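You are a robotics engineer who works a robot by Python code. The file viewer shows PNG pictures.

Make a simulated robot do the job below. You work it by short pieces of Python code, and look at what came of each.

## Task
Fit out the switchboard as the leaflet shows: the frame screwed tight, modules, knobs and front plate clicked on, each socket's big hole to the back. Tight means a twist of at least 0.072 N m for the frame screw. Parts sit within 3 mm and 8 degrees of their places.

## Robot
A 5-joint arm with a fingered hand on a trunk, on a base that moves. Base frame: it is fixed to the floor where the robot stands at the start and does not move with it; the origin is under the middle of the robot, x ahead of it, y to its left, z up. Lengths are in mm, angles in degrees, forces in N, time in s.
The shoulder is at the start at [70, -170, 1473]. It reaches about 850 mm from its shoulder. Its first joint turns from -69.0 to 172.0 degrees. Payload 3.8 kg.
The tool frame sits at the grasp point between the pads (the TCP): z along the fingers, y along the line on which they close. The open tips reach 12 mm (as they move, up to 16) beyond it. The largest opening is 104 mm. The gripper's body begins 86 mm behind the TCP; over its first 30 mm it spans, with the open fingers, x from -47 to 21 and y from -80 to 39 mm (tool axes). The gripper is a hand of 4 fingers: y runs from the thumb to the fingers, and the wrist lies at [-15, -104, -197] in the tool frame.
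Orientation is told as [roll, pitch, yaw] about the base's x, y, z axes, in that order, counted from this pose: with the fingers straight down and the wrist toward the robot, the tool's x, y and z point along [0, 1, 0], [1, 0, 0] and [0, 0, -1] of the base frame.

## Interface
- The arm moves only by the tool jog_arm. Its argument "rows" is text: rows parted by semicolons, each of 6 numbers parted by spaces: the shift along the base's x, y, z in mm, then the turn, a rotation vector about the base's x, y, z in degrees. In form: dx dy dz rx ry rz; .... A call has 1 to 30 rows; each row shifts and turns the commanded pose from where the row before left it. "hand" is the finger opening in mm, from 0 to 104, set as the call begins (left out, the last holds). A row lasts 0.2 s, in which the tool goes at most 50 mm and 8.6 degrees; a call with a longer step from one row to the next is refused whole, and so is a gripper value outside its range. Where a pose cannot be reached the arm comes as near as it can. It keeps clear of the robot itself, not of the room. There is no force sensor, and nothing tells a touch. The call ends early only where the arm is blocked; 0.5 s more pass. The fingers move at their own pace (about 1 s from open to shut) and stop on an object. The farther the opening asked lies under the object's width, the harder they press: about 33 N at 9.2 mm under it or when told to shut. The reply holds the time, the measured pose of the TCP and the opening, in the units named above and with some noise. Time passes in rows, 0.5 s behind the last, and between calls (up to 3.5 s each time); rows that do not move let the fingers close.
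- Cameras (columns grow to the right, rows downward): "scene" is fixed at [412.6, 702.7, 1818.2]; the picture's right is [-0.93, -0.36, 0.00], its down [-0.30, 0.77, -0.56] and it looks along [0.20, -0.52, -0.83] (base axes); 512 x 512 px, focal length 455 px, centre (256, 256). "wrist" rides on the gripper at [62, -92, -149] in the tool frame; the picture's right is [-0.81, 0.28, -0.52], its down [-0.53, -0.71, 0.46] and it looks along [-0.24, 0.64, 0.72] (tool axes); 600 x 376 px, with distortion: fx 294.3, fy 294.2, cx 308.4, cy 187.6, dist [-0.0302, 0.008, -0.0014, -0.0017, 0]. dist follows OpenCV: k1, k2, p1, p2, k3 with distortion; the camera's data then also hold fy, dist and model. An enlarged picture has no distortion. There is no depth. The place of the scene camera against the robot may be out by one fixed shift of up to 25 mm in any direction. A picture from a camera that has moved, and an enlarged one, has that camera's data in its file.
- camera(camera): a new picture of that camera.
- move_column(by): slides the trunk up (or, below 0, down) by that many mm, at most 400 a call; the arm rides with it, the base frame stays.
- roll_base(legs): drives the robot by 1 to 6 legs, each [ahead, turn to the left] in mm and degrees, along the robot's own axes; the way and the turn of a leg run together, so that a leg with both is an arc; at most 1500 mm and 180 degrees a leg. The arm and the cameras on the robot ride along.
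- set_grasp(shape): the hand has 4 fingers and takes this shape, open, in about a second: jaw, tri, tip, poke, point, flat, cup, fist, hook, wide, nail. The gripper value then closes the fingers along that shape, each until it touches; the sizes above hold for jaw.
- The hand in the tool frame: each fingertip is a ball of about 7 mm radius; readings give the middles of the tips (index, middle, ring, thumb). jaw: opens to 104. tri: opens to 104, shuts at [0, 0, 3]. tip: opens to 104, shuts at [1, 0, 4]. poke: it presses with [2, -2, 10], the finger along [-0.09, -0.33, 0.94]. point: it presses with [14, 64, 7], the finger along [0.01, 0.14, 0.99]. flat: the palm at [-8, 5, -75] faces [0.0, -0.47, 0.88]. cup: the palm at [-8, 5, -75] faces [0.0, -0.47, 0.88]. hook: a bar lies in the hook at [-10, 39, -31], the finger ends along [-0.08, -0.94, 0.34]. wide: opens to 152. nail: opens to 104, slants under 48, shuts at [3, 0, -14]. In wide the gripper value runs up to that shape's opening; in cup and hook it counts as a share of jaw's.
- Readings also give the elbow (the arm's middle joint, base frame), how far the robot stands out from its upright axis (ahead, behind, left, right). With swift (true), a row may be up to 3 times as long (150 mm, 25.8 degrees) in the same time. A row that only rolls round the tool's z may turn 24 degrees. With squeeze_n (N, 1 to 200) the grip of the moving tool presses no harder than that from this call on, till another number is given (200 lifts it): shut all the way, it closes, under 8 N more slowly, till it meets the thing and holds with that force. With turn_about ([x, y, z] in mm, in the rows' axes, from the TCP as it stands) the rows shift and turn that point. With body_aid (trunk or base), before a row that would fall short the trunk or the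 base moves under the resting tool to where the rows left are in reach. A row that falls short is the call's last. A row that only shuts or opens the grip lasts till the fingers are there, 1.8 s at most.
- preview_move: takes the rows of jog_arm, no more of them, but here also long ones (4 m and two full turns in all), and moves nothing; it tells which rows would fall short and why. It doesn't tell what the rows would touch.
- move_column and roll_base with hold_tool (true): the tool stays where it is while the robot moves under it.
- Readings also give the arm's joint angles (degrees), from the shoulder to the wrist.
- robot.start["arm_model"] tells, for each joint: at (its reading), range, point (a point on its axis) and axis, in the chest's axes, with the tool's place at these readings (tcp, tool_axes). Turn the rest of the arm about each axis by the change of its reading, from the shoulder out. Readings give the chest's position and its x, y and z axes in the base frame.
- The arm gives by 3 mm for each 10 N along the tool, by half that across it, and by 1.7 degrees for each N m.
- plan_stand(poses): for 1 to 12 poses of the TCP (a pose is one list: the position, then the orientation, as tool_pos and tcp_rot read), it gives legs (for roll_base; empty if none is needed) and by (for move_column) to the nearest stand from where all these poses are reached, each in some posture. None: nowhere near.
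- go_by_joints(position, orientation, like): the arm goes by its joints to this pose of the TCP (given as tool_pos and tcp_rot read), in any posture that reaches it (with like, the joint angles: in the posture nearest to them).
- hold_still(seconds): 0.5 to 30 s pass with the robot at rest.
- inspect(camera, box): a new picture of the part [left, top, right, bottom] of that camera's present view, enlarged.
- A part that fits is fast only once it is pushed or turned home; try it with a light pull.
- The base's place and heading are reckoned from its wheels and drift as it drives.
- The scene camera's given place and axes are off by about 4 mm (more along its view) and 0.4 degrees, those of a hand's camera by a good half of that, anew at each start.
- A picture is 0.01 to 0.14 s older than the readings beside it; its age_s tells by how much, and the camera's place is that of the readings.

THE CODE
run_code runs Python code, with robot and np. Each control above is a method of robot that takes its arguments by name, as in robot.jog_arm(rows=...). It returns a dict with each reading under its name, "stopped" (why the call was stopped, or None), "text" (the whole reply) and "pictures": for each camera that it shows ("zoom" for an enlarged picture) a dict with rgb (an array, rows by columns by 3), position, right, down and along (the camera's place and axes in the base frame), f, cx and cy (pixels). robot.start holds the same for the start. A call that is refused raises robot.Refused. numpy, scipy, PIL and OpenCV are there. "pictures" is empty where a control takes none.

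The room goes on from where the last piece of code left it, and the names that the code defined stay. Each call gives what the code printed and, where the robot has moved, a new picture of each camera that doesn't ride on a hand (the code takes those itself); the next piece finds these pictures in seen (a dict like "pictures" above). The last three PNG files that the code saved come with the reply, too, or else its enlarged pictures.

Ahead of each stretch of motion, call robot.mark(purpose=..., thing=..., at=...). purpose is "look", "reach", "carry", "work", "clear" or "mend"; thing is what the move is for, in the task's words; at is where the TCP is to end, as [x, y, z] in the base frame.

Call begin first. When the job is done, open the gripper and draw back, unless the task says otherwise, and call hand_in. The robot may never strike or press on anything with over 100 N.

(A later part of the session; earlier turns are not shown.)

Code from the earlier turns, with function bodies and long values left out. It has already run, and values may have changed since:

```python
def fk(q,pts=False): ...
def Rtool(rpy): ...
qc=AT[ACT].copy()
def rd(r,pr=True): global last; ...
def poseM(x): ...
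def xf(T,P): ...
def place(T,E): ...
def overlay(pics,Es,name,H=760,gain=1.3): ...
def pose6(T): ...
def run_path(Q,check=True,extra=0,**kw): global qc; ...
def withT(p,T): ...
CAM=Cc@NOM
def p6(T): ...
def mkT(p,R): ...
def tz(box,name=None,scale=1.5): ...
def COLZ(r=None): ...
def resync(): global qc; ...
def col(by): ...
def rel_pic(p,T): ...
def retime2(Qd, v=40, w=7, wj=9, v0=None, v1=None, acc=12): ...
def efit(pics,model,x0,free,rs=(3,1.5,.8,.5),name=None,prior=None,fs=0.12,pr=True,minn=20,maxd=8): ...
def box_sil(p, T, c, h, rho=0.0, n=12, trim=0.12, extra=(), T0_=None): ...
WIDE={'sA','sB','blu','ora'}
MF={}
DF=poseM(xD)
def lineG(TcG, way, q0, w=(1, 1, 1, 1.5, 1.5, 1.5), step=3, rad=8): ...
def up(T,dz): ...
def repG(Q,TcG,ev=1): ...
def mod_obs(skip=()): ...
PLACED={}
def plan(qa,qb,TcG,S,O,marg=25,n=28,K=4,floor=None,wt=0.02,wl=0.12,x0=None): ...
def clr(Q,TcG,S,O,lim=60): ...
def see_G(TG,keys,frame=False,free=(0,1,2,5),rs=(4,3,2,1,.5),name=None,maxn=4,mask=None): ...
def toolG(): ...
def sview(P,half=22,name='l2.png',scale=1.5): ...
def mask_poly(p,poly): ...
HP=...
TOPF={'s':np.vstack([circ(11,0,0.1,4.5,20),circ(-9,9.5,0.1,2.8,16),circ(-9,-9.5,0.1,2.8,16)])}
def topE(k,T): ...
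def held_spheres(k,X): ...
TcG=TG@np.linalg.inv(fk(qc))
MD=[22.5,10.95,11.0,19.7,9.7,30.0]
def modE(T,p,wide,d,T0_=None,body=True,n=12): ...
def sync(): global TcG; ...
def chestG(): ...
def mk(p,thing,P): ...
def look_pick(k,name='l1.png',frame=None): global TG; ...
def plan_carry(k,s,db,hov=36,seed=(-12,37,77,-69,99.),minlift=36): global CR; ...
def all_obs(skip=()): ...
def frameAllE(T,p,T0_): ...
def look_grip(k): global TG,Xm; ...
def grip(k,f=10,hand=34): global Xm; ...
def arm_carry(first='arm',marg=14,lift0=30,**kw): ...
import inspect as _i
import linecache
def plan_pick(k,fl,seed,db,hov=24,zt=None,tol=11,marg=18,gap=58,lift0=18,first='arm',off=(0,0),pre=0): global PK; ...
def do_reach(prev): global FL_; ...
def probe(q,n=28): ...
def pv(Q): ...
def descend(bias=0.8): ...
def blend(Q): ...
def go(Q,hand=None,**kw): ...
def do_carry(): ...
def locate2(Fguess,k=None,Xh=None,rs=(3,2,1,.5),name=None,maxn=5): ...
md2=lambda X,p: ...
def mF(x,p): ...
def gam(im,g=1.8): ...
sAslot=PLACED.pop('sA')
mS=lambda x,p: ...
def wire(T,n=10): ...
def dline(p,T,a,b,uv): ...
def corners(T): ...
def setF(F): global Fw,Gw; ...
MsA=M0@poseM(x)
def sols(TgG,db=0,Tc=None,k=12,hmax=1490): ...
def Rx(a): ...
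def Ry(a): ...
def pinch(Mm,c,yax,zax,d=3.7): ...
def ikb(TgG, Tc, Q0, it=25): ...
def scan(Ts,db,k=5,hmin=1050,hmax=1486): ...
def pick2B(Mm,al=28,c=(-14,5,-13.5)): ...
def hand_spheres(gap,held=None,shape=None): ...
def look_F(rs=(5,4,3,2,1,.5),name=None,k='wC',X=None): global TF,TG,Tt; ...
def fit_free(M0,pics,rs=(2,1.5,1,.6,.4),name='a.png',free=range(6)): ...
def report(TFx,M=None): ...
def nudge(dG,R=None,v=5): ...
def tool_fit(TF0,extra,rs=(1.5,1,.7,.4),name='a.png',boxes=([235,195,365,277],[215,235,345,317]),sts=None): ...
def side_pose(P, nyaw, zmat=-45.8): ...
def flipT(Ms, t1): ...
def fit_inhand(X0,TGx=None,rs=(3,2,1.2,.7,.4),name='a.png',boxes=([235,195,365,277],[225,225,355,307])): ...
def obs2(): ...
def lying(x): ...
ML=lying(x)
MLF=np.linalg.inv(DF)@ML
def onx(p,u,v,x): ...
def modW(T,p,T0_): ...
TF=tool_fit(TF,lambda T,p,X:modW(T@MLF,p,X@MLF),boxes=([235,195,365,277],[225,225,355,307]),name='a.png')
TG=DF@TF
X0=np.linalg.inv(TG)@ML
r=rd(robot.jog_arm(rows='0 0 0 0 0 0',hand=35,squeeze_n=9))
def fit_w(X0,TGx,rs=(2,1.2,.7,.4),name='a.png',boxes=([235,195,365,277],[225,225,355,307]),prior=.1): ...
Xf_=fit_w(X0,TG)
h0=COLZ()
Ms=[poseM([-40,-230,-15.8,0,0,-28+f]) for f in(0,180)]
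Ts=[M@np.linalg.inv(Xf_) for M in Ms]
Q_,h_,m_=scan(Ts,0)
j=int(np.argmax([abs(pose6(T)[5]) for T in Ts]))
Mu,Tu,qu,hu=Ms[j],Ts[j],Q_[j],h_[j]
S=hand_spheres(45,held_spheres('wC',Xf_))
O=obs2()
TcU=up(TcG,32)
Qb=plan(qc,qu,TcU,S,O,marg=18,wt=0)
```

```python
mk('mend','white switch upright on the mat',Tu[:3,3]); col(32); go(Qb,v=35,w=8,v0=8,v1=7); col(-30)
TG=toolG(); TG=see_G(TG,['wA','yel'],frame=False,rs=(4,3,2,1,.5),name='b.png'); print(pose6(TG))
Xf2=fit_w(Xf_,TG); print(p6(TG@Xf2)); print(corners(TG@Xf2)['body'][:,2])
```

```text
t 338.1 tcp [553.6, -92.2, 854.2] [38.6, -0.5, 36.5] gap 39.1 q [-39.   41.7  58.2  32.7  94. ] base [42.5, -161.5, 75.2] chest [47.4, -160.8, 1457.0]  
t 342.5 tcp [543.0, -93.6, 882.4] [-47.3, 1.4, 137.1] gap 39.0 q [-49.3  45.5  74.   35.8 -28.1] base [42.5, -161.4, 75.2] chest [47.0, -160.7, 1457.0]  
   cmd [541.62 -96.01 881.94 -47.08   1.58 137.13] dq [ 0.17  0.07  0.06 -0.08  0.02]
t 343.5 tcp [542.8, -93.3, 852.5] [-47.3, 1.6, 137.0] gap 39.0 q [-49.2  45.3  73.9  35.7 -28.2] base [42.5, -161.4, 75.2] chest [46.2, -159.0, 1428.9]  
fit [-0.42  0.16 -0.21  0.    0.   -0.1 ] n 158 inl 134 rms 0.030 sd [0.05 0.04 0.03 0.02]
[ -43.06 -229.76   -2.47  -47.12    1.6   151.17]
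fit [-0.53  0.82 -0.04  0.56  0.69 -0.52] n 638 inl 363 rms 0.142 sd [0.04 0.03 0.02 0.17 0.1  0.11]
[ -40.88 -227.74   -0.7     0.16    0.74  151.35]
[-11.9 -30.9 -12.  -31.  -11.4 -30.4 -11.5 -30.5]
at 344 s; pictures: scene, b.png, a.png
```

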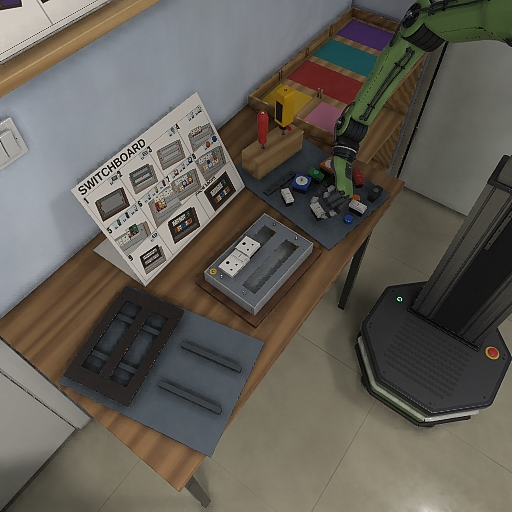

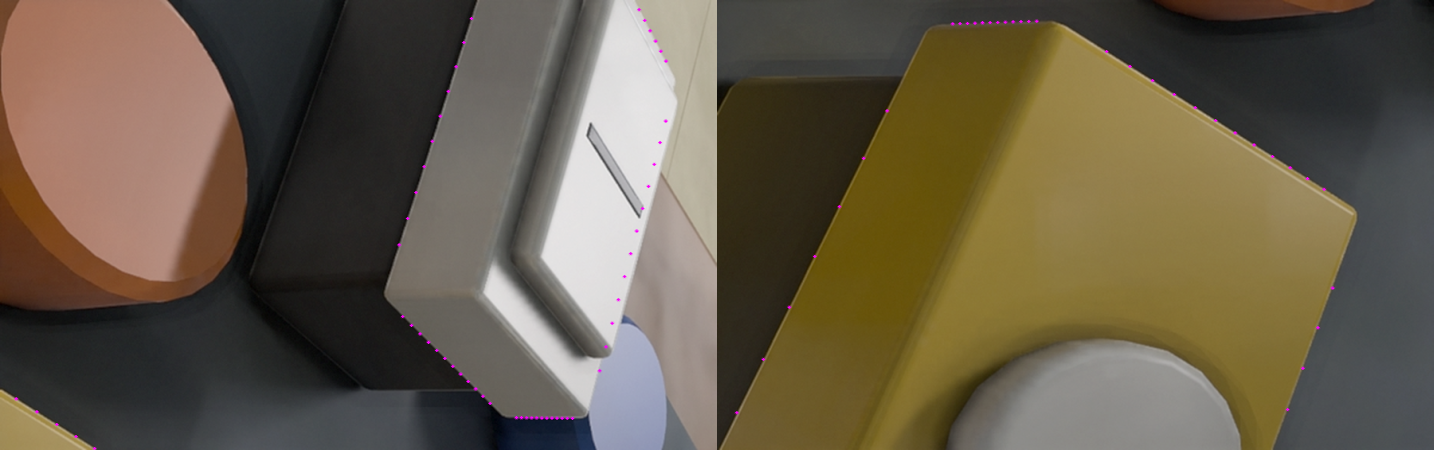

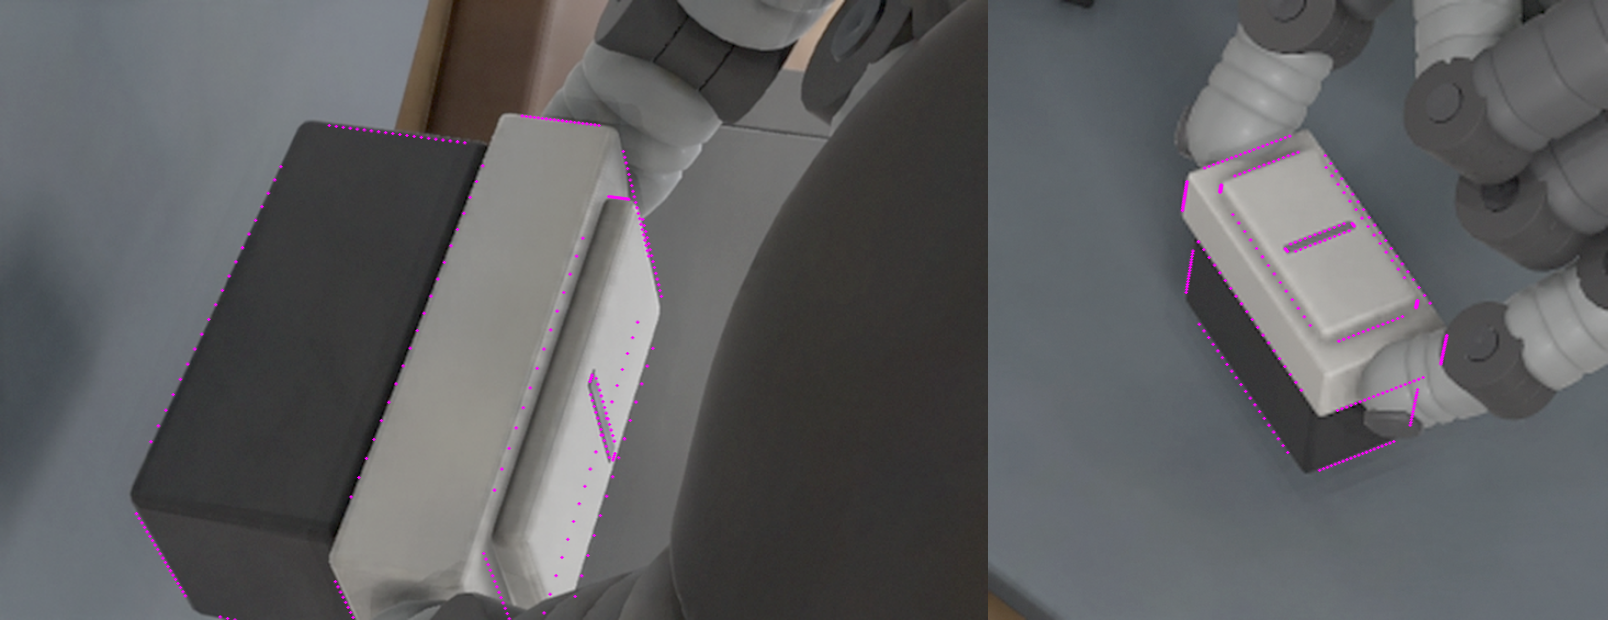

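```python
col(-15.4); rd(robot.jog_arm(rows='0 0 0 0 0 0',hand=58)); Mu=up(TG@Xf2,-15.4); TG=up(TG,-15.4); sync(); Tc0=TcG.copy(); h0=COLZ()
Tpr=DF@mkT(np.array([36.5,-3.5,22.]),Rtool([0,0,0])); Q_,h_,m_=scan([Tpr],0); print(Q_,h_,m_,h0); qpr,hpr=Q_[0],h_[0]
MF['wC']=np.r_[Mu[:2,3],-15.8,0,0,p6(Mu)[5]-180]; print(MF['wC'])
lift=hpr+28-h0; print(lift); O=obs2(); O['wC']=mod_obs()['wC']; S=hand_spheres(58); TcU=up(TcG,lift); Qb=plan(qc,qpr,TcU,S,O,marg=20,wt=0); repG(Qb,TcU,10); clr(Qb,TcU,S,O,40)
```

```text
t 344.3 tcp [541.3, -94.1, 838.1] [-47.3, 1.4, 137.0] gap 39.0 q [-49.3  45.3  73.9  35.8 -28.2] base [42.5, -161.5, 75.1] chest [46.4, -158.9, 1412.6]  
t 345.8 tcp [541.5, -93.8, 838.0] [-47.2, 1.6, 137.1] gap 58.7 q [-49.2  45.3  73.9  35.7 -28.2] base [42.5, -161.4, 75.2] chest [46.7, -158.6, 1412.7]  
[[  4.97  37.22  78.23 -83.64  89.09]] [1387.16] [31.36] 1413.0
[ -40.88 -227.74  -15.8     0.      0.    -28.65]
2.1622355460610834
[-49.  45.  74.  36. -28.] [ -43. -230.  -16.] [-47.1   1.6 151.2]
[-48.  51.  81.  20. -27.] [ -15. -181.   -2.] [-47.1  10.8 150.7]
[-49.  55.  93.  -4. -18.] [ -16. -173.    7.] [-40.9  18.  142.9]
[-49.  56. 106. -32.   3.] [ -25. -190.   21.] [-34.8  21.4 119.3]
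[-40.  52. 109. -56.  31.] [ -15. -175.   38.] [-32.9  13.9  82.3]
[-23.  46. 101. -68.  55.] [   7. -107.   47.] [-22.2   0.6  49.6]
[ -8.  42.  90. -72.  69.] [ 23. -33.  54.] [-8.3 -4.  27.7]
[  1.  39.  82. -76.  79.] [30. -2. 55.] [-1.2 -2.4 12.6]
[  5.  37.  78. -84.  89.] [ 29. -10.  50.] [-0.   0.  -3.1]
[  5.  37.  78. -84.  89.] [ 29. -10.  50.] [-0.   0.  -3.1]
{'red': 31, 'box': 18, 'table': 17, 'wD': 23, 'yel': 38, 'pwB': 32, 'sA': 17, 'wC': 3}
at 346 s; pictures: scene
```

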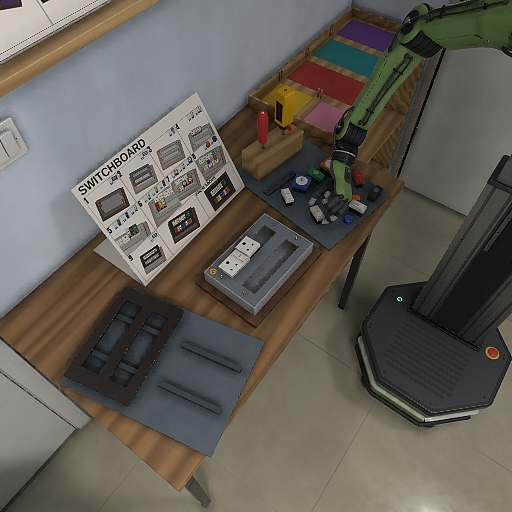

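```python
lift=48; TcU=up(TcG,lift); Qb=plan(qc,qpr,TcU,S,O,marg=22,wt=0); repG(Qb,TcU,20); clr(Qb,TcU,S,O,40)
mk('mend','socket that was pushed out of its seat',Tpr[:3,3]); col(lift); go(Qb,hand=20,v=40,w=8,v0=10,v1=7); col(hpr+26-COLZ())
look_F(name='c.png'); print(last['fingertips'])
pS=rel_pic(sview(xf(DF,[36,0,15]),half=22,name=None,scale=1.5),DF); zS=withT(mask_poly(tz([225,215,355,307],None,1.5),HP),TF@CAM)
M0=MsA.copy(); x=efit([pS,zS],mS,np.zeros(6),range(6),rs=(3,2,1,.5),name='a.png'); MsA=M0@poseM(x); print('sA',p6(MsA))
pC=sview(MF['wC'][:3],half=18,name=None,scale=1.5); M0=poseM(MF['wC']); MF['wC']=efit([pC],lambda x,p:modW(poseM(x),p,M0),MF['wC'],(0,1,5),rs=(3,2,1,.5),name='b.png')
```

```text
[-49.  45.  74.  36. -28.] [ -43. -230.   30.] [-47.1   1.6 151.2]
[-35.  52.  81.   9.   1.] [  6. -80.  72.] [-40.   -4.4 128.8]
[-19.  48.  84. -21.  30.] [33.  1. 99.] [-24.3 -13.2  88.9]
[ -6.  43.  84. -52.  60.] [ 39.  19. 104.] [ -5.1 -10.   43.1]
[  5.  37.  78. -84.  89.] [ 29. -10.  96.] [-0.   0.  -3.1]
[  5.  37.  78. -84.  89.] [ 29. -10.  96.] [-0.   0.  -3.1]
{'box': 33, 'wC': 31}
t 346.8 tcp [543.2, -93.8, 885.9] [-47.2, 1.6, 137.1] gap 58.7 q [-49.3  45.3  73.9  35.8 -28.2] base [42.5, -161.5, 75.2] chest [47.0, -159.2, 1461.3]  
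t 352.2 tcp [667.4, 100.7, 951.4] [0.0, 0.0, -17.1] gap 21.4 q [  5.1  37.1  78.  -83.6  88.9] base [42.5, -161.4, 75.2] chest [46.6, -160.1, 1460.6]  
   cmd [665.87 100.88 951.37   0.1   -0.07 -17.29] dq [ 0.13 -0.12 -0.23  0.04 -0.19]
t 353.4 tcp [666.4, 103.2, 903.6] [0.1, -0.1, -17.0] gap 21.4 q [  5.1  37.2  78.2 -83.6  88.9] base [42.5, -161.4, 75.2] chest [46.3, -160.0, 1412.5]  
frame fit [ 0.22  1.57 -1.63 -0.13 -0.38 -0.05] inl 205 sd [0.02 0.03 0.08 0.03 0.06 0.01]
TF [37.3  -3.77 49.56  0.2   0.27  0.15]
[[0.4, 17.1, 3.5], [-9.5, -4.0, -47.3], [-24.6, -7.4, -55.3], [0.5, -17.7, 3.1]]
fit [ 0.14 -0.23 -0.27  0.19 -0.29 -0.04] n 159 inl 155 rms 0.106 sd [0.09 0.07 0.15 0.19 0.19 0.12]
sA [38.78  1.19 18.92 -3.07  6.5   0.  ]
fit [ -40.84 -228.7   -15.8     0.      0.    -29.47] n 281 inl 130 rms 0.075 sd [0.02 0.03 0.13]
at 353 s; pictures: scene, c.png, a.png, b.png
```

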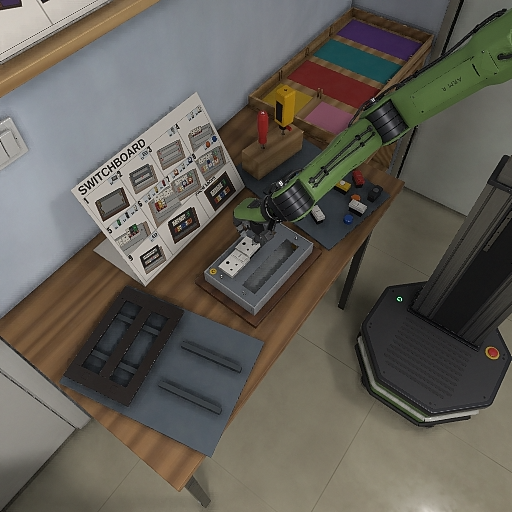

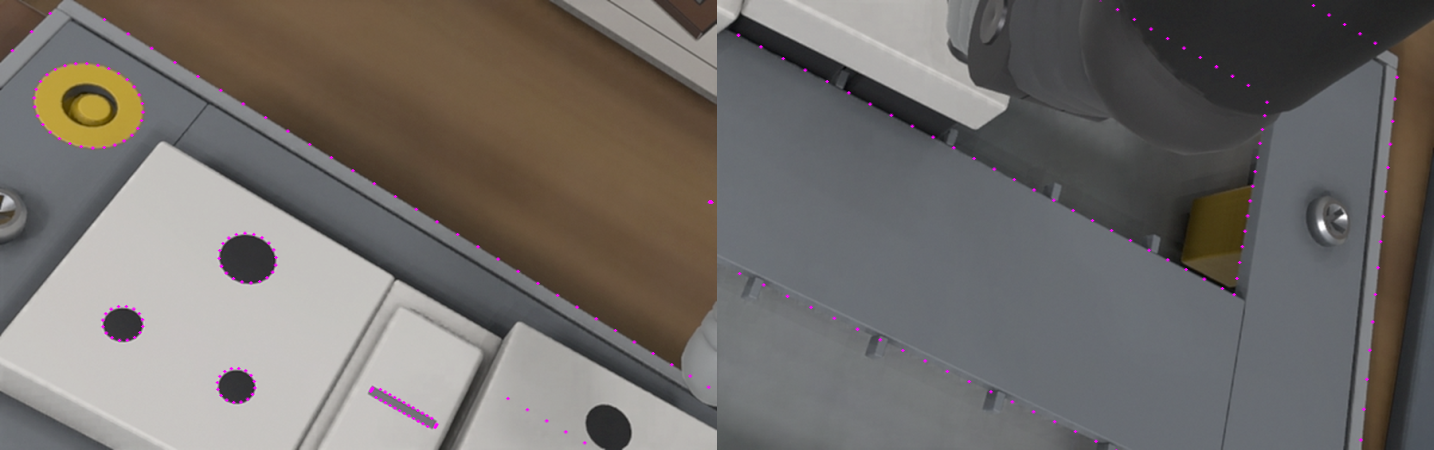

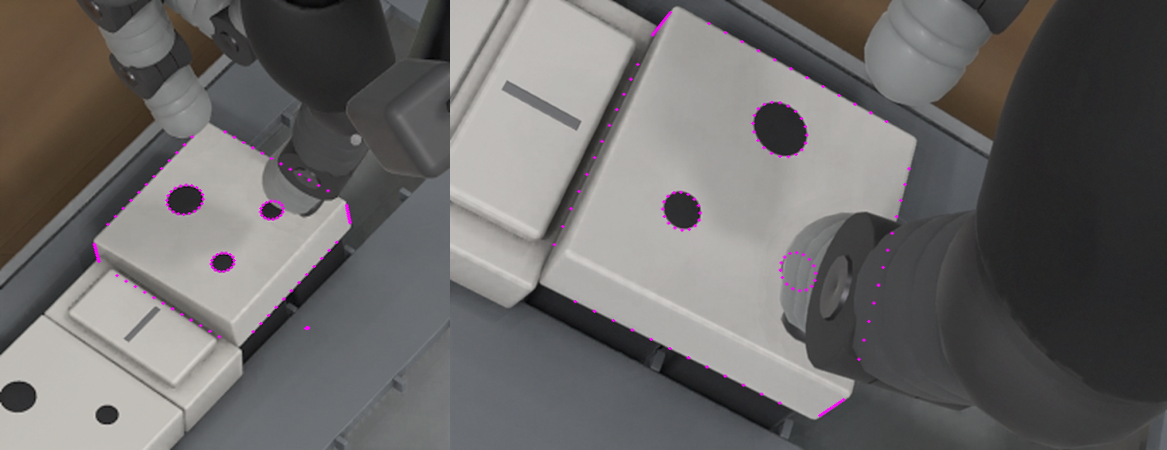

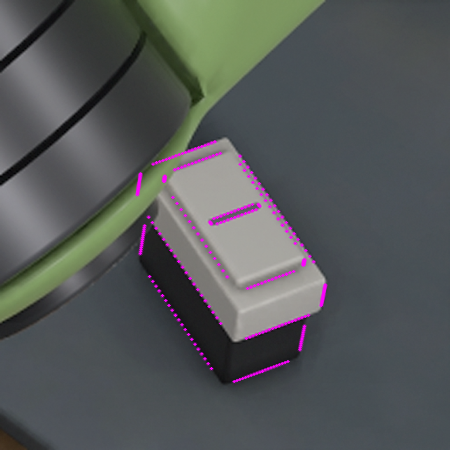

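```python
def fit_mod(k,M0,starts,name='a.png',box=[225,205,355,297]):
    pS=rel_pic(sview(xf(DF@M0,[0,0,-3]),half=22,name=None,scale=1.5),DF); zS=withT(mask_poly(tz(box,None,1.5),HP),TF@CAM); best=None
    for Mi in starts:
        md=lambda x,p:np.vstack([modE(Mi@poseM(x),p,k in WIDE,MD,T0_=Mi,body=False)]+topE(k,Mi@poseM(x)))
        try: x=efit([pS,zS],md,np.zeros(6),range(6),rs=(2,1.2,.7,.4),prior=lambda y:y*.05,pr=False)
        except RuntimeError: continue
        if best is None or efit.n>best[0]: best=(efit.n,Mi@poseM(x),[md(x,p) for p in(pS,zS)])
    overlay([pS,zS],best[2],name,H=560); print(k,best[0],p6(best[1])); return best[1]
col(-24.5); look_F(rs=(3,2,1,.5)); print(last['fingertips'])
MsA=fit_mod('sA',poseM([36,0,14,0,0,0]),[poseM([36,0,13.5,0,0,0]),poseM([36,0,11,0,0,0]),poseM([37,.6,16,-1.5,3,0]),MsA])
```

```text
t 354.4 tcp [666.1, 103.8, 882.1] [0.1, -0.1, -17.0] gap 21.9 q [  5.2  37.3  78.3 -83.8  88.8] base [42.5, -161.5, 75.1] chest [46.1, -159.5, 1388.9]  
frame fit [-1.37 -1.14  0.33 -0.08 -0.2   0.05] inl 161 sd [0.03 0.04 0.09 0.04 0.07 0.02]
TF [37.27 -3.86 27.09  0.26  0.17  0.1 ]
[[0.4, 17.1, 3.5], [-9.5, -4.0, -47.3], [-24.6, -7.4, -55.3], [-0.9, -18.4, 3.1]]
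sA 130 [35.98  0.27 15.66 -0.57  0.23  0.72]
at 354 s; pictures: scene, a.png
```

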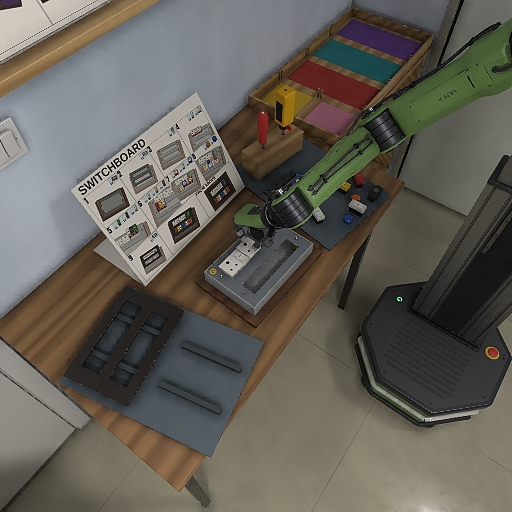

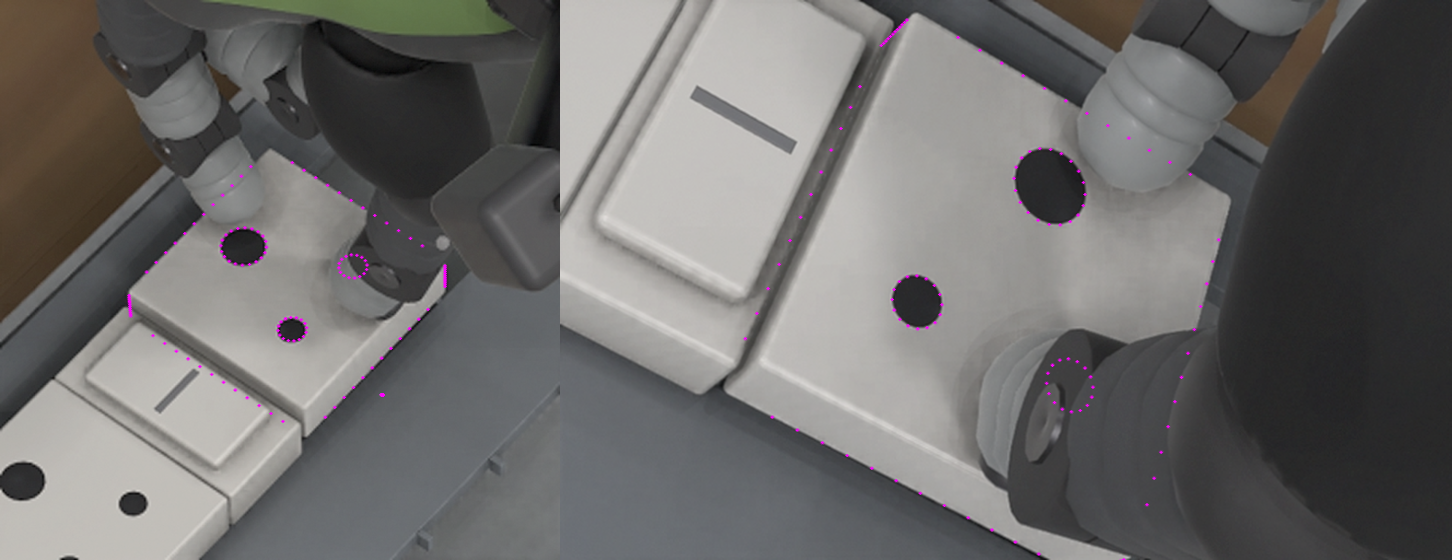

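```python
mk('work','socket',xf(DF,[37,-4,21])); col(-9); look_F(rs=(3,2,1,.5)); print(last['fingertips'])
MsA=fit_mod('sA',poseM([36,0,12,0,0,0]),[poseM([36,0,13.5,0,0,0]),poseM([36,0,11,0,0,0]),MsA])
```

```text
t 355.2 tcp [665.6, 105.6, 876.6] [0.6, -0.1, -17.0] gap 19.5 q [  5.4  37.2  78.2 -83.6  88.8] base [42.5, -161.5, 75.1] chest [44.3, -160.3, 1381.2]  
frame fit [ 1.23 -0.47 -1.03 -0.13 -0.27 -0.01] inl 137 sd [0.03 0.04 0.1  0.04 0.08 0.02]
TF [35.88 -1.77 21.09  0.62  0.33  0.22]
[[1.0, 13.5, 2.9], [-8.1, -3.5, -47.8], [-24.6, -7.4, -55.3], [0.3, -13.3, 2.2]]
sA 108 [36.15 -0.09 11.08  0.8   0.17 -0.02]
at 355 s; pictures: scene, a.png
```

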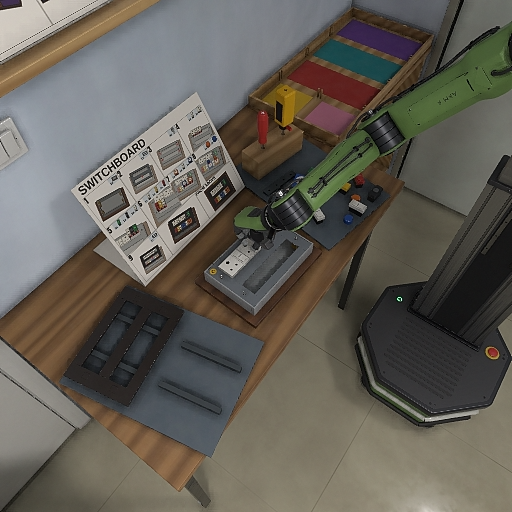

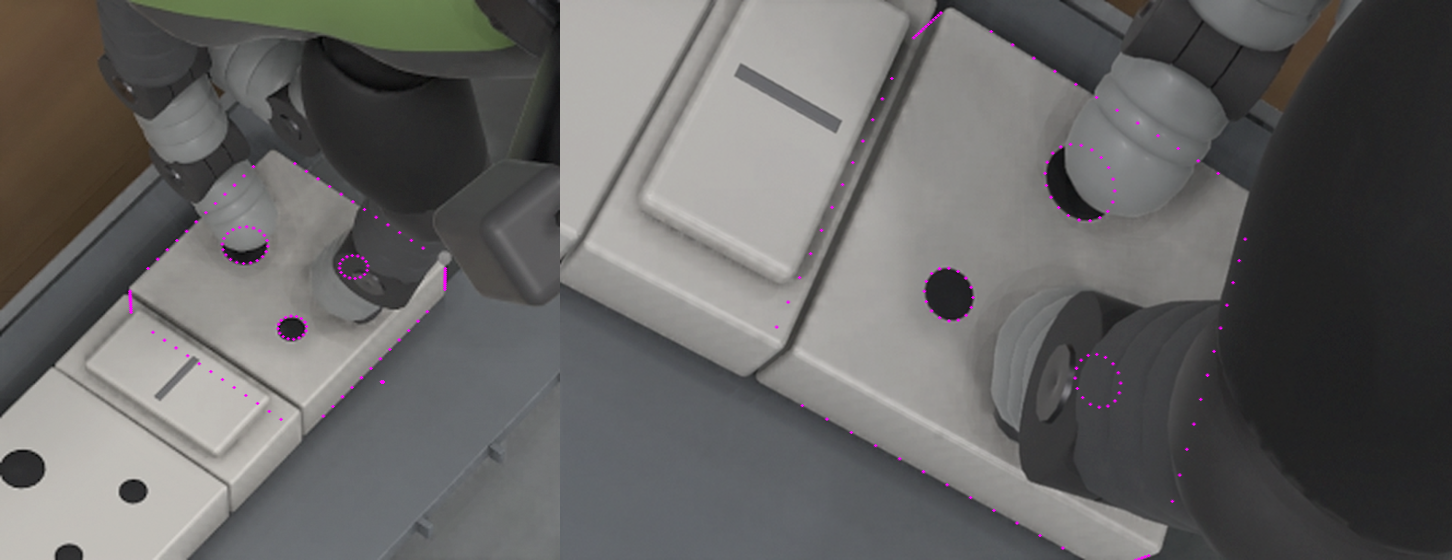

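```python
col(10); look_F(rs=(3,2,1,.5)); print(last['fingertips'])
MsA=fit_mod('sA',poseM([36,0,12,0,0,0]),[poseM([36,0,13.5,0,0,0]),poseM([36,0,11,0,0,0])])
```

```text
t 356.1 tcp [664.5, 101.5, 880.2] [0.0, -0.2, -17.1] gap 19.7 q [  5.   37.3  78.6 -84.   88.9] base [42.5, -161.4, 75.1] chest [46.0, -159.4, 1386.4]  
frame fit [ 0.32 -0.03  0.99 -0.16 -0.12  0.06] inl 152 sd [0.03 0.04 0.1  0.04 0.08 0.02]
TF [36.77 -4.53 25.41  0.13  0.13  0.09]
[[0.0, 19.5, 5.1], [-8.6, -4.2, -47.0], [-24.6, -7.4, -55.3], [-0.9, -18.4, 2.5]]
sA 128 [36.24 -0.09 10.91 -0.27 -0.14 -0.43]
at 356 s; pictures: scene, a.png
```

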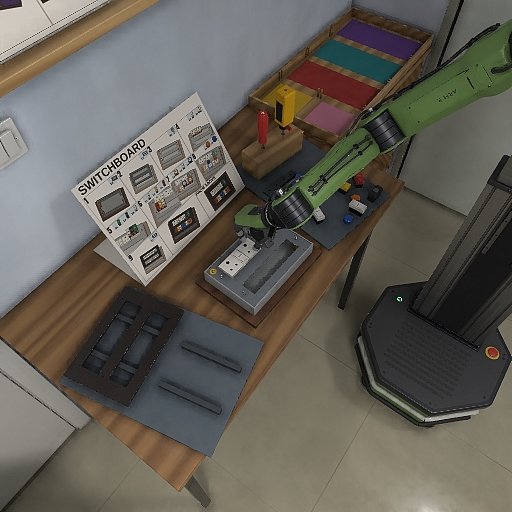

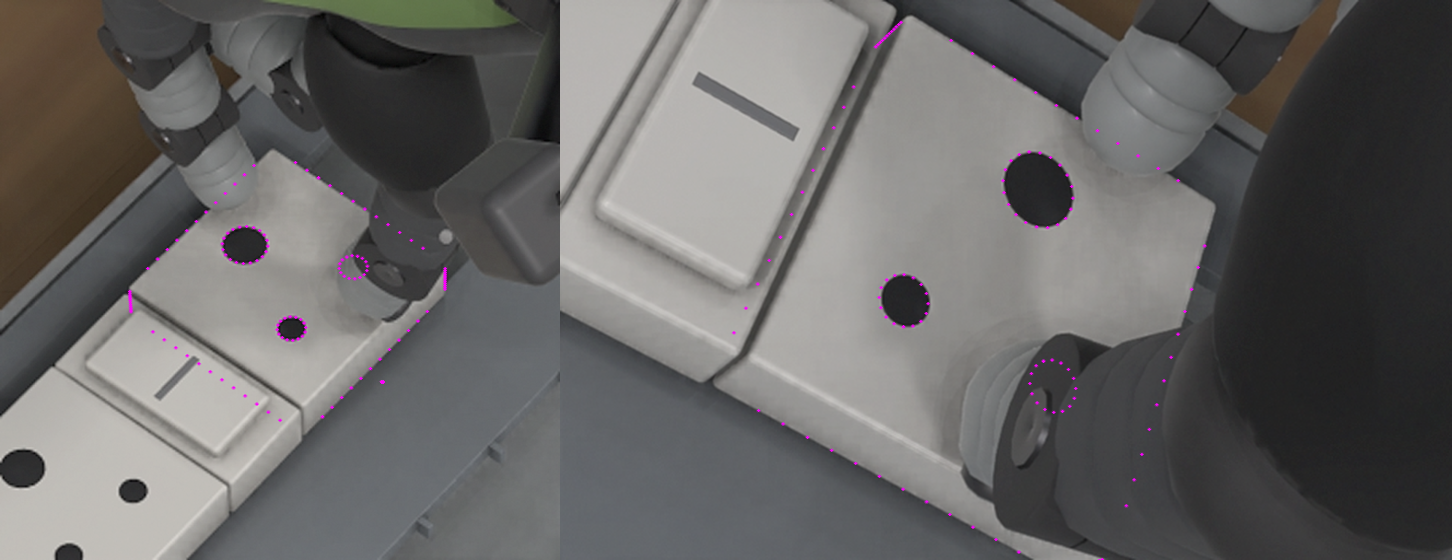

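```python
sync(); A=TcG@fk(qc); B=DF@mkT(np.array([36.7,0,12.3]),Rtool([0,0,0])); Qd=lineG(TcG,[up(B,12),B],qc,step=1,rad=3); print(pose6(np.linalg.inv(DF)@TcG@fk(Qd[-1])))
Qr=retime2(Qd,v=6,w=3,v0=3,v1=3); run_path(np.vstack([[Qr[0]],Qr]),hand=56); look_F(rs=(3,2,1,.5)); print(last['fingertips'])
```

```text
[36.86 -0.2  12.48  0.31  1.22  0.2 ]
t 358.2 tcp [669.1, 106.3, 866.5] [0.3, 0.9, -17.3] gap 54.1 q [  6.4  36.3  74.9 -81.2  88.4] base [42.5, -161.4, 75.2] chest [46.5, -159.1, 1386.4]  
   cmd [666.98 106.61 866.3    0.21   0.95 -17.04] dq [ 0.04  0.02 -0.04  0.05  0.18]
frame fit [-0.52  1.48 -0.04  0.01 -0.04 -0.15] inl 140 sd [0.03 0.04 0.11 0.03 0.08 0.02]
TF [37.65  0.36 12.36  0.44  1.23  0.08]
[[0.0, 35.6, 4.1], [-8.6, -4.2, -47.0], [-24.6, -7.4, -55.3], [0.6, -35.8, 2.6]]
at 358 s; pictures: scene, 1786_zoom.png, 1787_zoom.png, 1788_zoom.png
```

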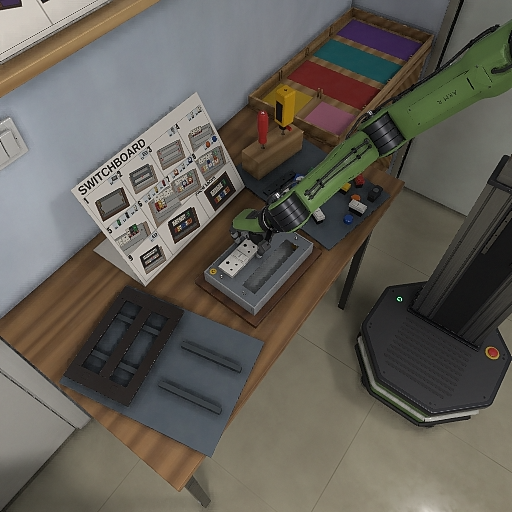

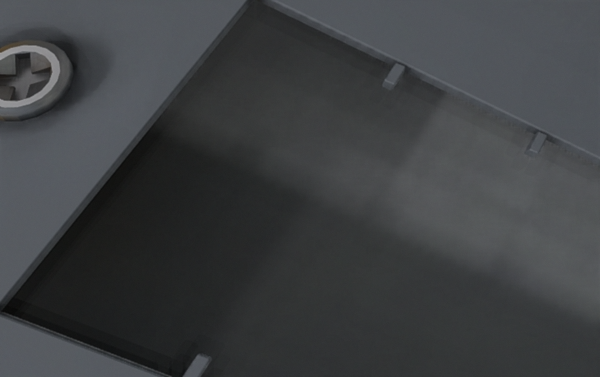

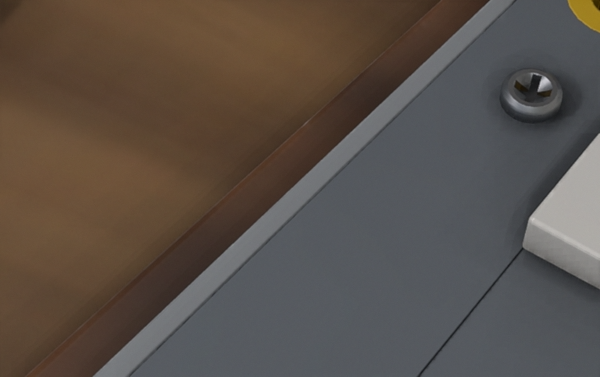

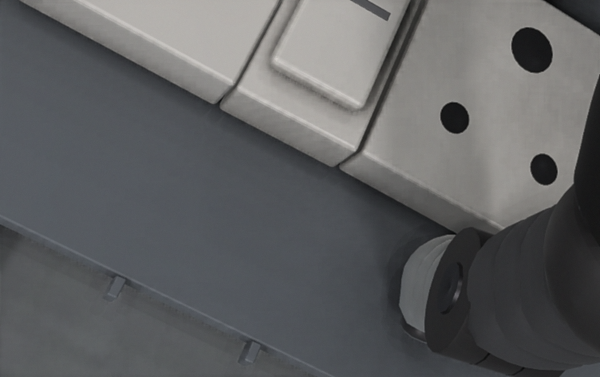

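```python
r=rd(robot.jog_arm(rows='0 0 0 0 0 0',hand=37,squeeze_n=4)); print(r['fingertips']); resync()
Tc=chestG(); Qd=lineG(Tc,[up(Tc@fk(qc),7)],qc,step=1); run_path(retime2(Qd,v=3,w=2,v0=3,v1=2.5)); print(last['fingertips']); look_F(rs=(3,2,1,.5),name='c.png')
MsA=fit_mod('sA',poseM([36,0,12,0,0,0]),[poseM([36,0,13.5,0,0,0]),poseM([36,0,11,0,0,0]),poseM([36,0,16,0,0,0])])
```

```text
t 359.5 tcp [669.1, 106.4, 866.1] [0.3, 0.9, -17.2] gap 42.2 q [  6.4  36.3  74.8 -81.1  88.4] base [42.5, -161.4, 75.2] chest [46.5, -159.1, 1386.4]  
[[0.1, 26.4, 3.0], [-7.8, -4.0, -51.8], [-25.3, -7.3, -60.3], [0.1, -29.6, 3.4]]
t 360.5 tcp [668.3, 107.2, 873.0] [0.1, 0.5, -17.3] gap 36.6 q [  6.3  36.7  76.  -82.4  88.4] base [42.5, -161.5, 75.1] chest [46.0, -159.5, 1386.5]  
   cmd [667.34 106.54 873.51   0.28   0.51 -17.25] dq [ 0.09  0.   -0.22  0.08 -0.06]
[[0.5, 22.1, 2.9], [-7.4, -2.7, -54.3], [-25.3, -5.5, -62.2], [0.3, -24.3, 3.5]]
frame fit [ 0.09 -0.73 -0.21 -0.07 -0.03  0.1 ] inl 135 sd [0.03 0.04 0.09 0.04 0.07 0.02]
TF [37.75  0.51 19.31  0.39  0.96 -0.01]
sA 102 [36.3  -0.1  10.75  1.92 -0.06  0.35]
at 360 s; pictures: scene, c.png, a.png
```

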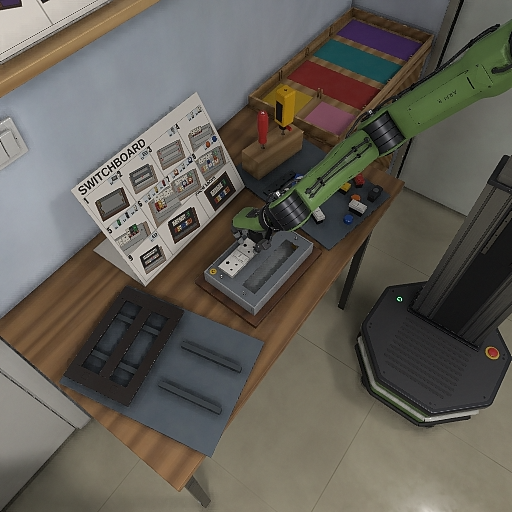

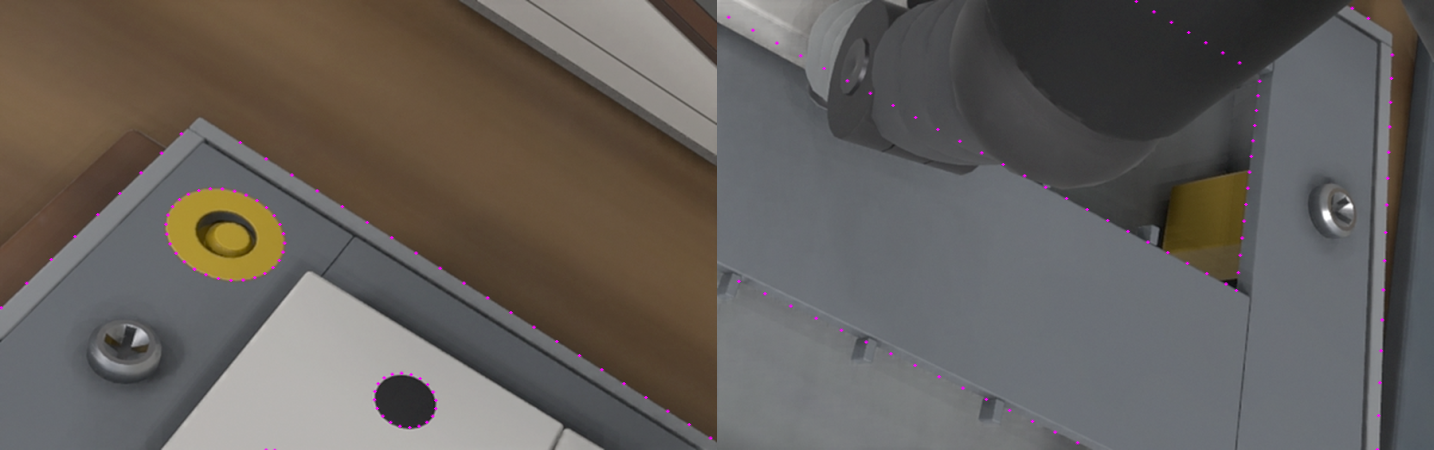

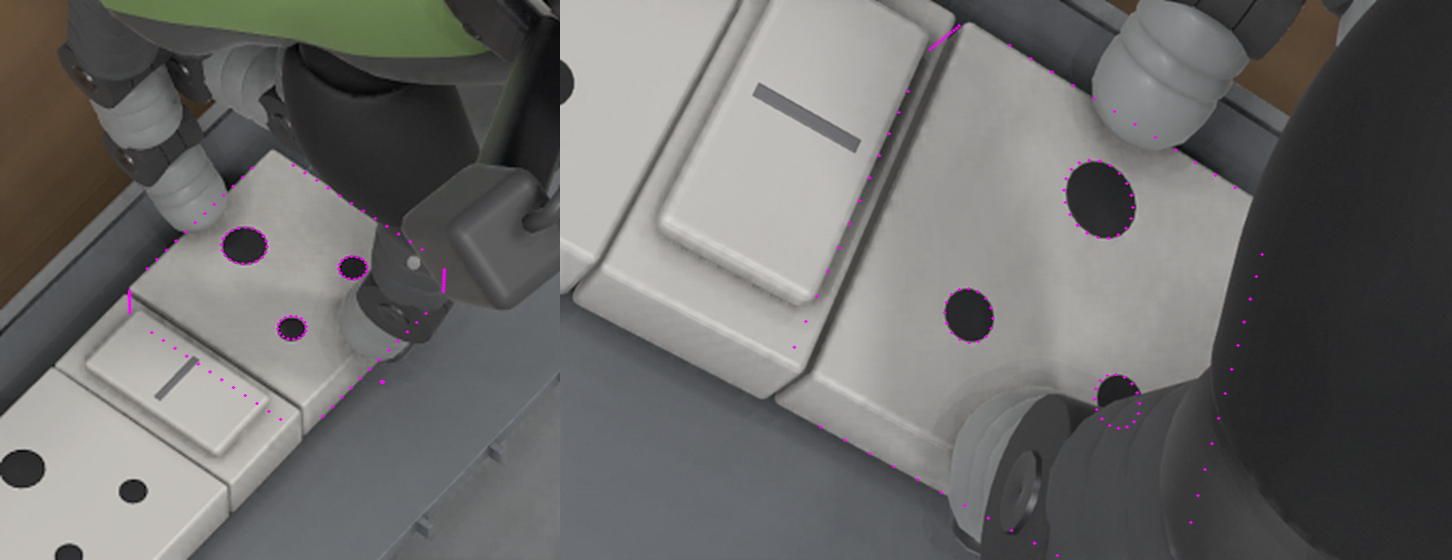

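```python
PLACED['sA']=sAslot; frameAllE.c.clear()
src=_i.getsource(do_reach).replace("run_path(retime2(P['Qb'],v=40,w=8,v0=14,v1=8))","go(P['Qb'],v=40,w=8,v0=14,v1=8)").replace("run_path(retime2(np.vstack([P['Qa'],P['Qb'][1:]]),v=40,w=8,v0=8,v1=8))","go(np.vstack([P['Qa'],P['Qb'][1:]]),v=40,w=8,v0=8,v1=8)")
def redef(src,n): linecache.cache[n]=(len(src),None,src.splitlines(True),n); exec(compile(src,n,'exec'),globals())
redef(src,'dr2')
src=_i.getsource(all_obs).replace("return {k:v","O.update({k:([KN[k][0],KN[k][1],-39.5],[13,13,7],0) for k in KN if k not in KDONE})\n    return {k:v"); KDONE=set(); redef(src,'ao2')
src=_i.getsource(hand_spheres).replace("cap([-9,-3,-45],[-14,34,-50],10,3); cap([-24,-7,-55],[-30,30,-55],10,2)","cap([-9,3,-33],[-11,31,-31],9,3); cap([-26,0,-42],[-30,26,-41],9,2)"); redef(src,'hs3')
P=plan_pick('wC',0,[7,29,70,-95,115],0,hov=20)
```

```text
[  6.  37.  76. -82.  88.] [31. -7. 81.] [ 0.3  0.8 -3.2]
[  2.  37.  79. -84.  93.] [ 23. -30.  72.] [ 0.3  0.5 -6.1]
[ -2.  37.  83. -86.  98.] [ 16. -54.  64.] [ 0.3  0.1 -8.8]
[ -6.  37.  86. -87. 103.] [  7. -81.  55.] [  0.2  -0.3 -11.7]
[-10.  36.  88. -89. 108.] [  -3. -111.   43.] [ -0.   -0.5 -14.9]
[-15.  36.  91. -89. 112.] [ -12. -141.   33.] [ -0.2  -0.8 -17.9]
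[-19.  36.  93. -90. 117.] [ -22. -170.   27.] [ -0.   -1.  -20.8]
[-22.  35.  95. -91. 122.] [ -32. -198.   18.] [  0.3  -1.1 -24.4]
[-26.  34.  95. -90. 128.] [ -40. -229.    5.] [  0.5  -1.3 -29.1]
[-26.  34.  95. -90. 128.] [ -40. -229.    5.] [  0.5  -1.3 -29.1]
{'box': 17, 'wC': 9}
down {'wC': 9}
pre 61.8 post 0.0 ideal 61.8 pick [-24.  32.  90. -87. 127.] hover [-26.  34.  95. -90. 128.] [ -40.5  -228.96    4.76    0.53   -1.3   -29.15] grasp [ -40.24 -229.04  -15.      0.01   -0.02  -29.46]
at 360 s; pictures: none, as the robot has not moved
```

```python
do_reach('socket'); look_pick('wC',frame=True)
```

```text
t 361.6 tcp [667.8, 105.8, 873.7] [0.1, 0.6, -17.1] gap 61.1 q [  6.3  36.6  76.  -82.3  88.4] base [42.5, -161.4, 75.2] chest [46.5, -159.2, 1387.9]  
t 362.9 tcp [669.3, 106.0, 933.2] [0.1, 0.7, -17.1] gap 61.3 q [  6.3  36.6  75.6 -82.   88.4] base [42.5, -161.5, 75.2] chest [47.6, -159.8, 1451.4]  
t 365.0 tcp [544.7, -94.3, 861.4] [0.7, -1.5, -43.4] gap 61.3 q [-26.   33.6  95.2 -90.4 128.3] base [42.5, -161.4, 75.2] chest [47.2, -160.2, 1451.4]  
   cmd [546.19 -92.85 861.85   0.6   -1.58 -43.25] dq [-0.43 -0.02  0.49 -0.01  0.54]
fit [-0.99  1.71 -0.96  0.    0.   -0.16] n 83 inl 77 rms 0.082 sd [0.04 0.03 0.06 0.03]
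['wC'] read [ -41.05 -229.17    6.16    0.83   -1.23  -29.32] 
seen [ -40.05 -230.87    7.12    0.83   -1.23  -29.15] 
goal [ -40.23 -229.05  -15.      0.      0.    -29.47]
at 365 s; pictures: scene, l1.png
```

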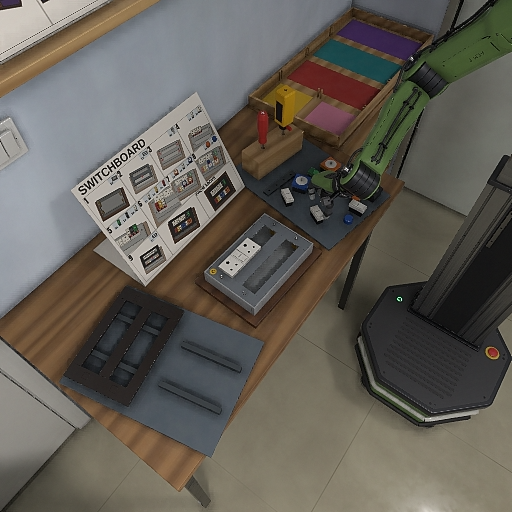

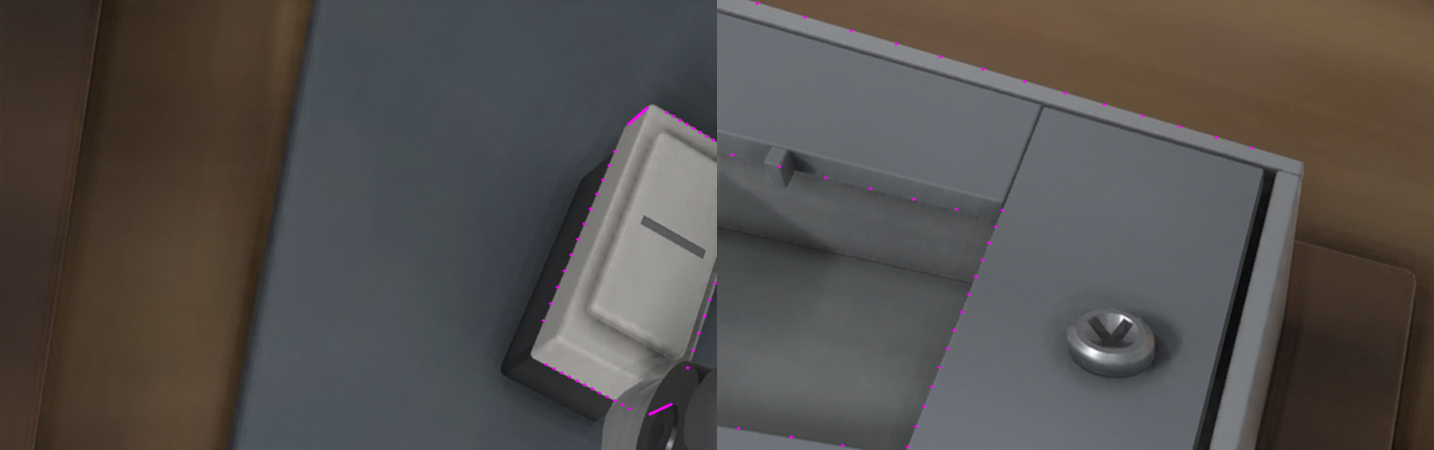

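```python
descend(0.4); look_grip('wC')
```

```text
end [ -40.2  -229.06  -15.37   -0.07    0.18  -29.51]
t 366.0 tcp [545.5, -89.6, 840.5] [-0.4, -0.2, -43.4] gap 61.3 q [-23.3  31.9  89.5 -87.  126. ] base [42.5, -161.5, 75.2] chest [47.4, -159.9, 1451.4]  
   cmd [544.92 -92.13 839.73  -0.07  -0.08 -43.81] dq [ 0.31  0.08 -0.02 -0.37 -0.64]
fit [-0.04  0.6   0.02  0.    0.    0.06] n 96 inl 72 rms 0.129 sd [0.12 0.   0.12 0.06]
['wC'] read [ -40.84 -226.6   -14.53   -0.43    0.01  -29.41] 
seen [ -40.8  -227.2   -14.55   -0.43    0.01  -29.47] 
goal [ -40.23 -229.05  -15.      0.      0.    -29.47]
n 92 sd [0.15 0.09 0.23 0.04 0.05 0.1 ]
by neighbours [ 1.4  -1.32 -1.26  0.43 -0.01  0.  ] own [ 0.35 -1.34 -0.48  0.42  0.01 -0.1 ]
at 366 s; pictures: scene, l1.png
```

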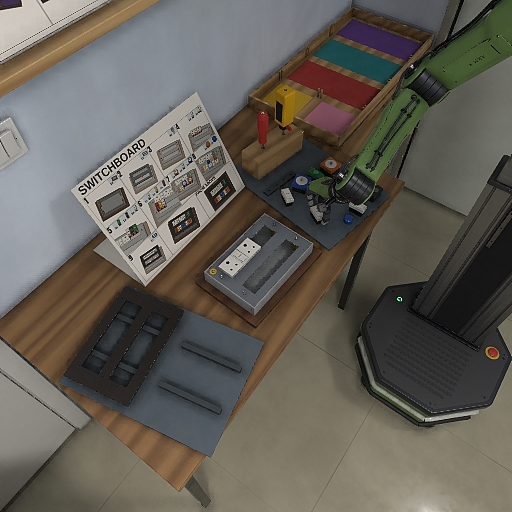

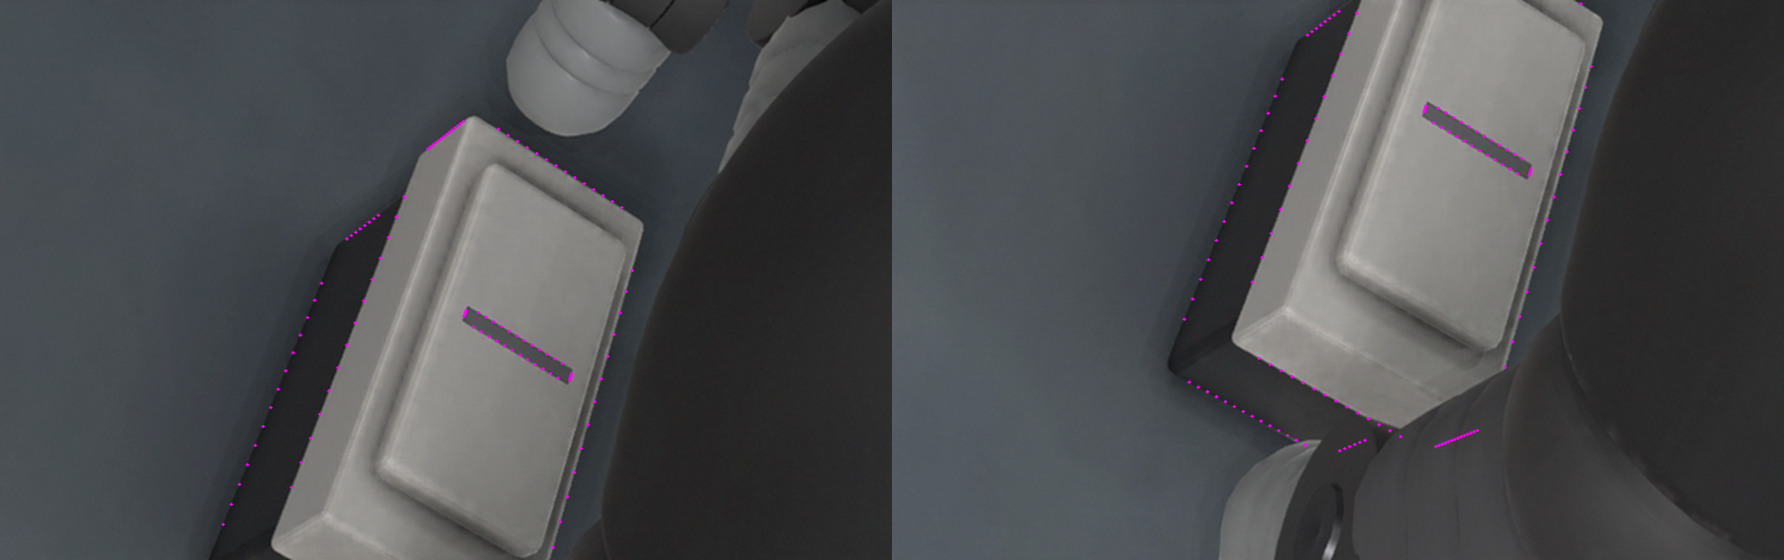

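```python
grip('wC',f=10,hand=36)
plan_carry('wC','B4',0,minlift=25); arm_carry('arm',marg=18,lift0=34)
```

```text
t 367.1 tcp [545.6, -89.9, 840.4] [-0.4, -0.2, -43.4] gap 38.7 q [-23.3  31.9  89.5 -87.  126. ] base [42.5, -161.4, 75.2] chest [47.4, -159.9, 1451.4]  
[[-0.2, 26.8, 3.7], [-7.8, -4.0, -51.5], [-25.6, -6.8, -59.7], [0.0, -28.5, 3.6]]
n 94 sd [0.13 0.08 0.2  0.21 0.16 0.1 ]
in hand [-0.39 -1.08  0.12  0.67  0.75 -0.79]
lift 25 then -64.7 h place 1389 [ -1.  39.  84. -85.  91.] [ 28.28 -39.49  46.74  -0.87  -1.62  -2.39]
[-24.  33.  92. -89. 126.] [ -41. -227.   19.] [ -0.2  -0.6 -29.3]
[-21.  34.  92. -89. 122.] [ -31. -200.   32.] [ -0.1  -0.6 -25.3]
[-19.  35.  92. -89. 118.] [ -21. -173.   45.] [  0.   -0.7 -21.5]
[-16.  36.  91. -89. 113.] [ -12. -147.   58.] [  0.1  -0.9 -17.9]
[-13.  37.  90. -88. 109.] [  -3. -123.   70.] [  0.1  -1.1 -14.6]
[-10.  38.  89. -88. 104.] [   6. -100.   81.] [  0.   -1.3 -11.5]
[ -7.  38.  87. -87. 100.] [ 14. -78.  92.] [-0.1 -1.4 -8.5]
[ -4.  39.  86. -86.  96.] [ 21. -58. 102.] [-0.4 -1.5 -5.5]
[ -1.  39.  84. -85.  91.] [ 28. -39. 111.] [-0.9 -1.6 -2.4]
[ -1.  39.  84. -85.  91.] [ 28. -39. 111.] [-0.9 -1.6 -2.4]
{'box': 27}
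at 367 s; pictures: scene, l1.png
```

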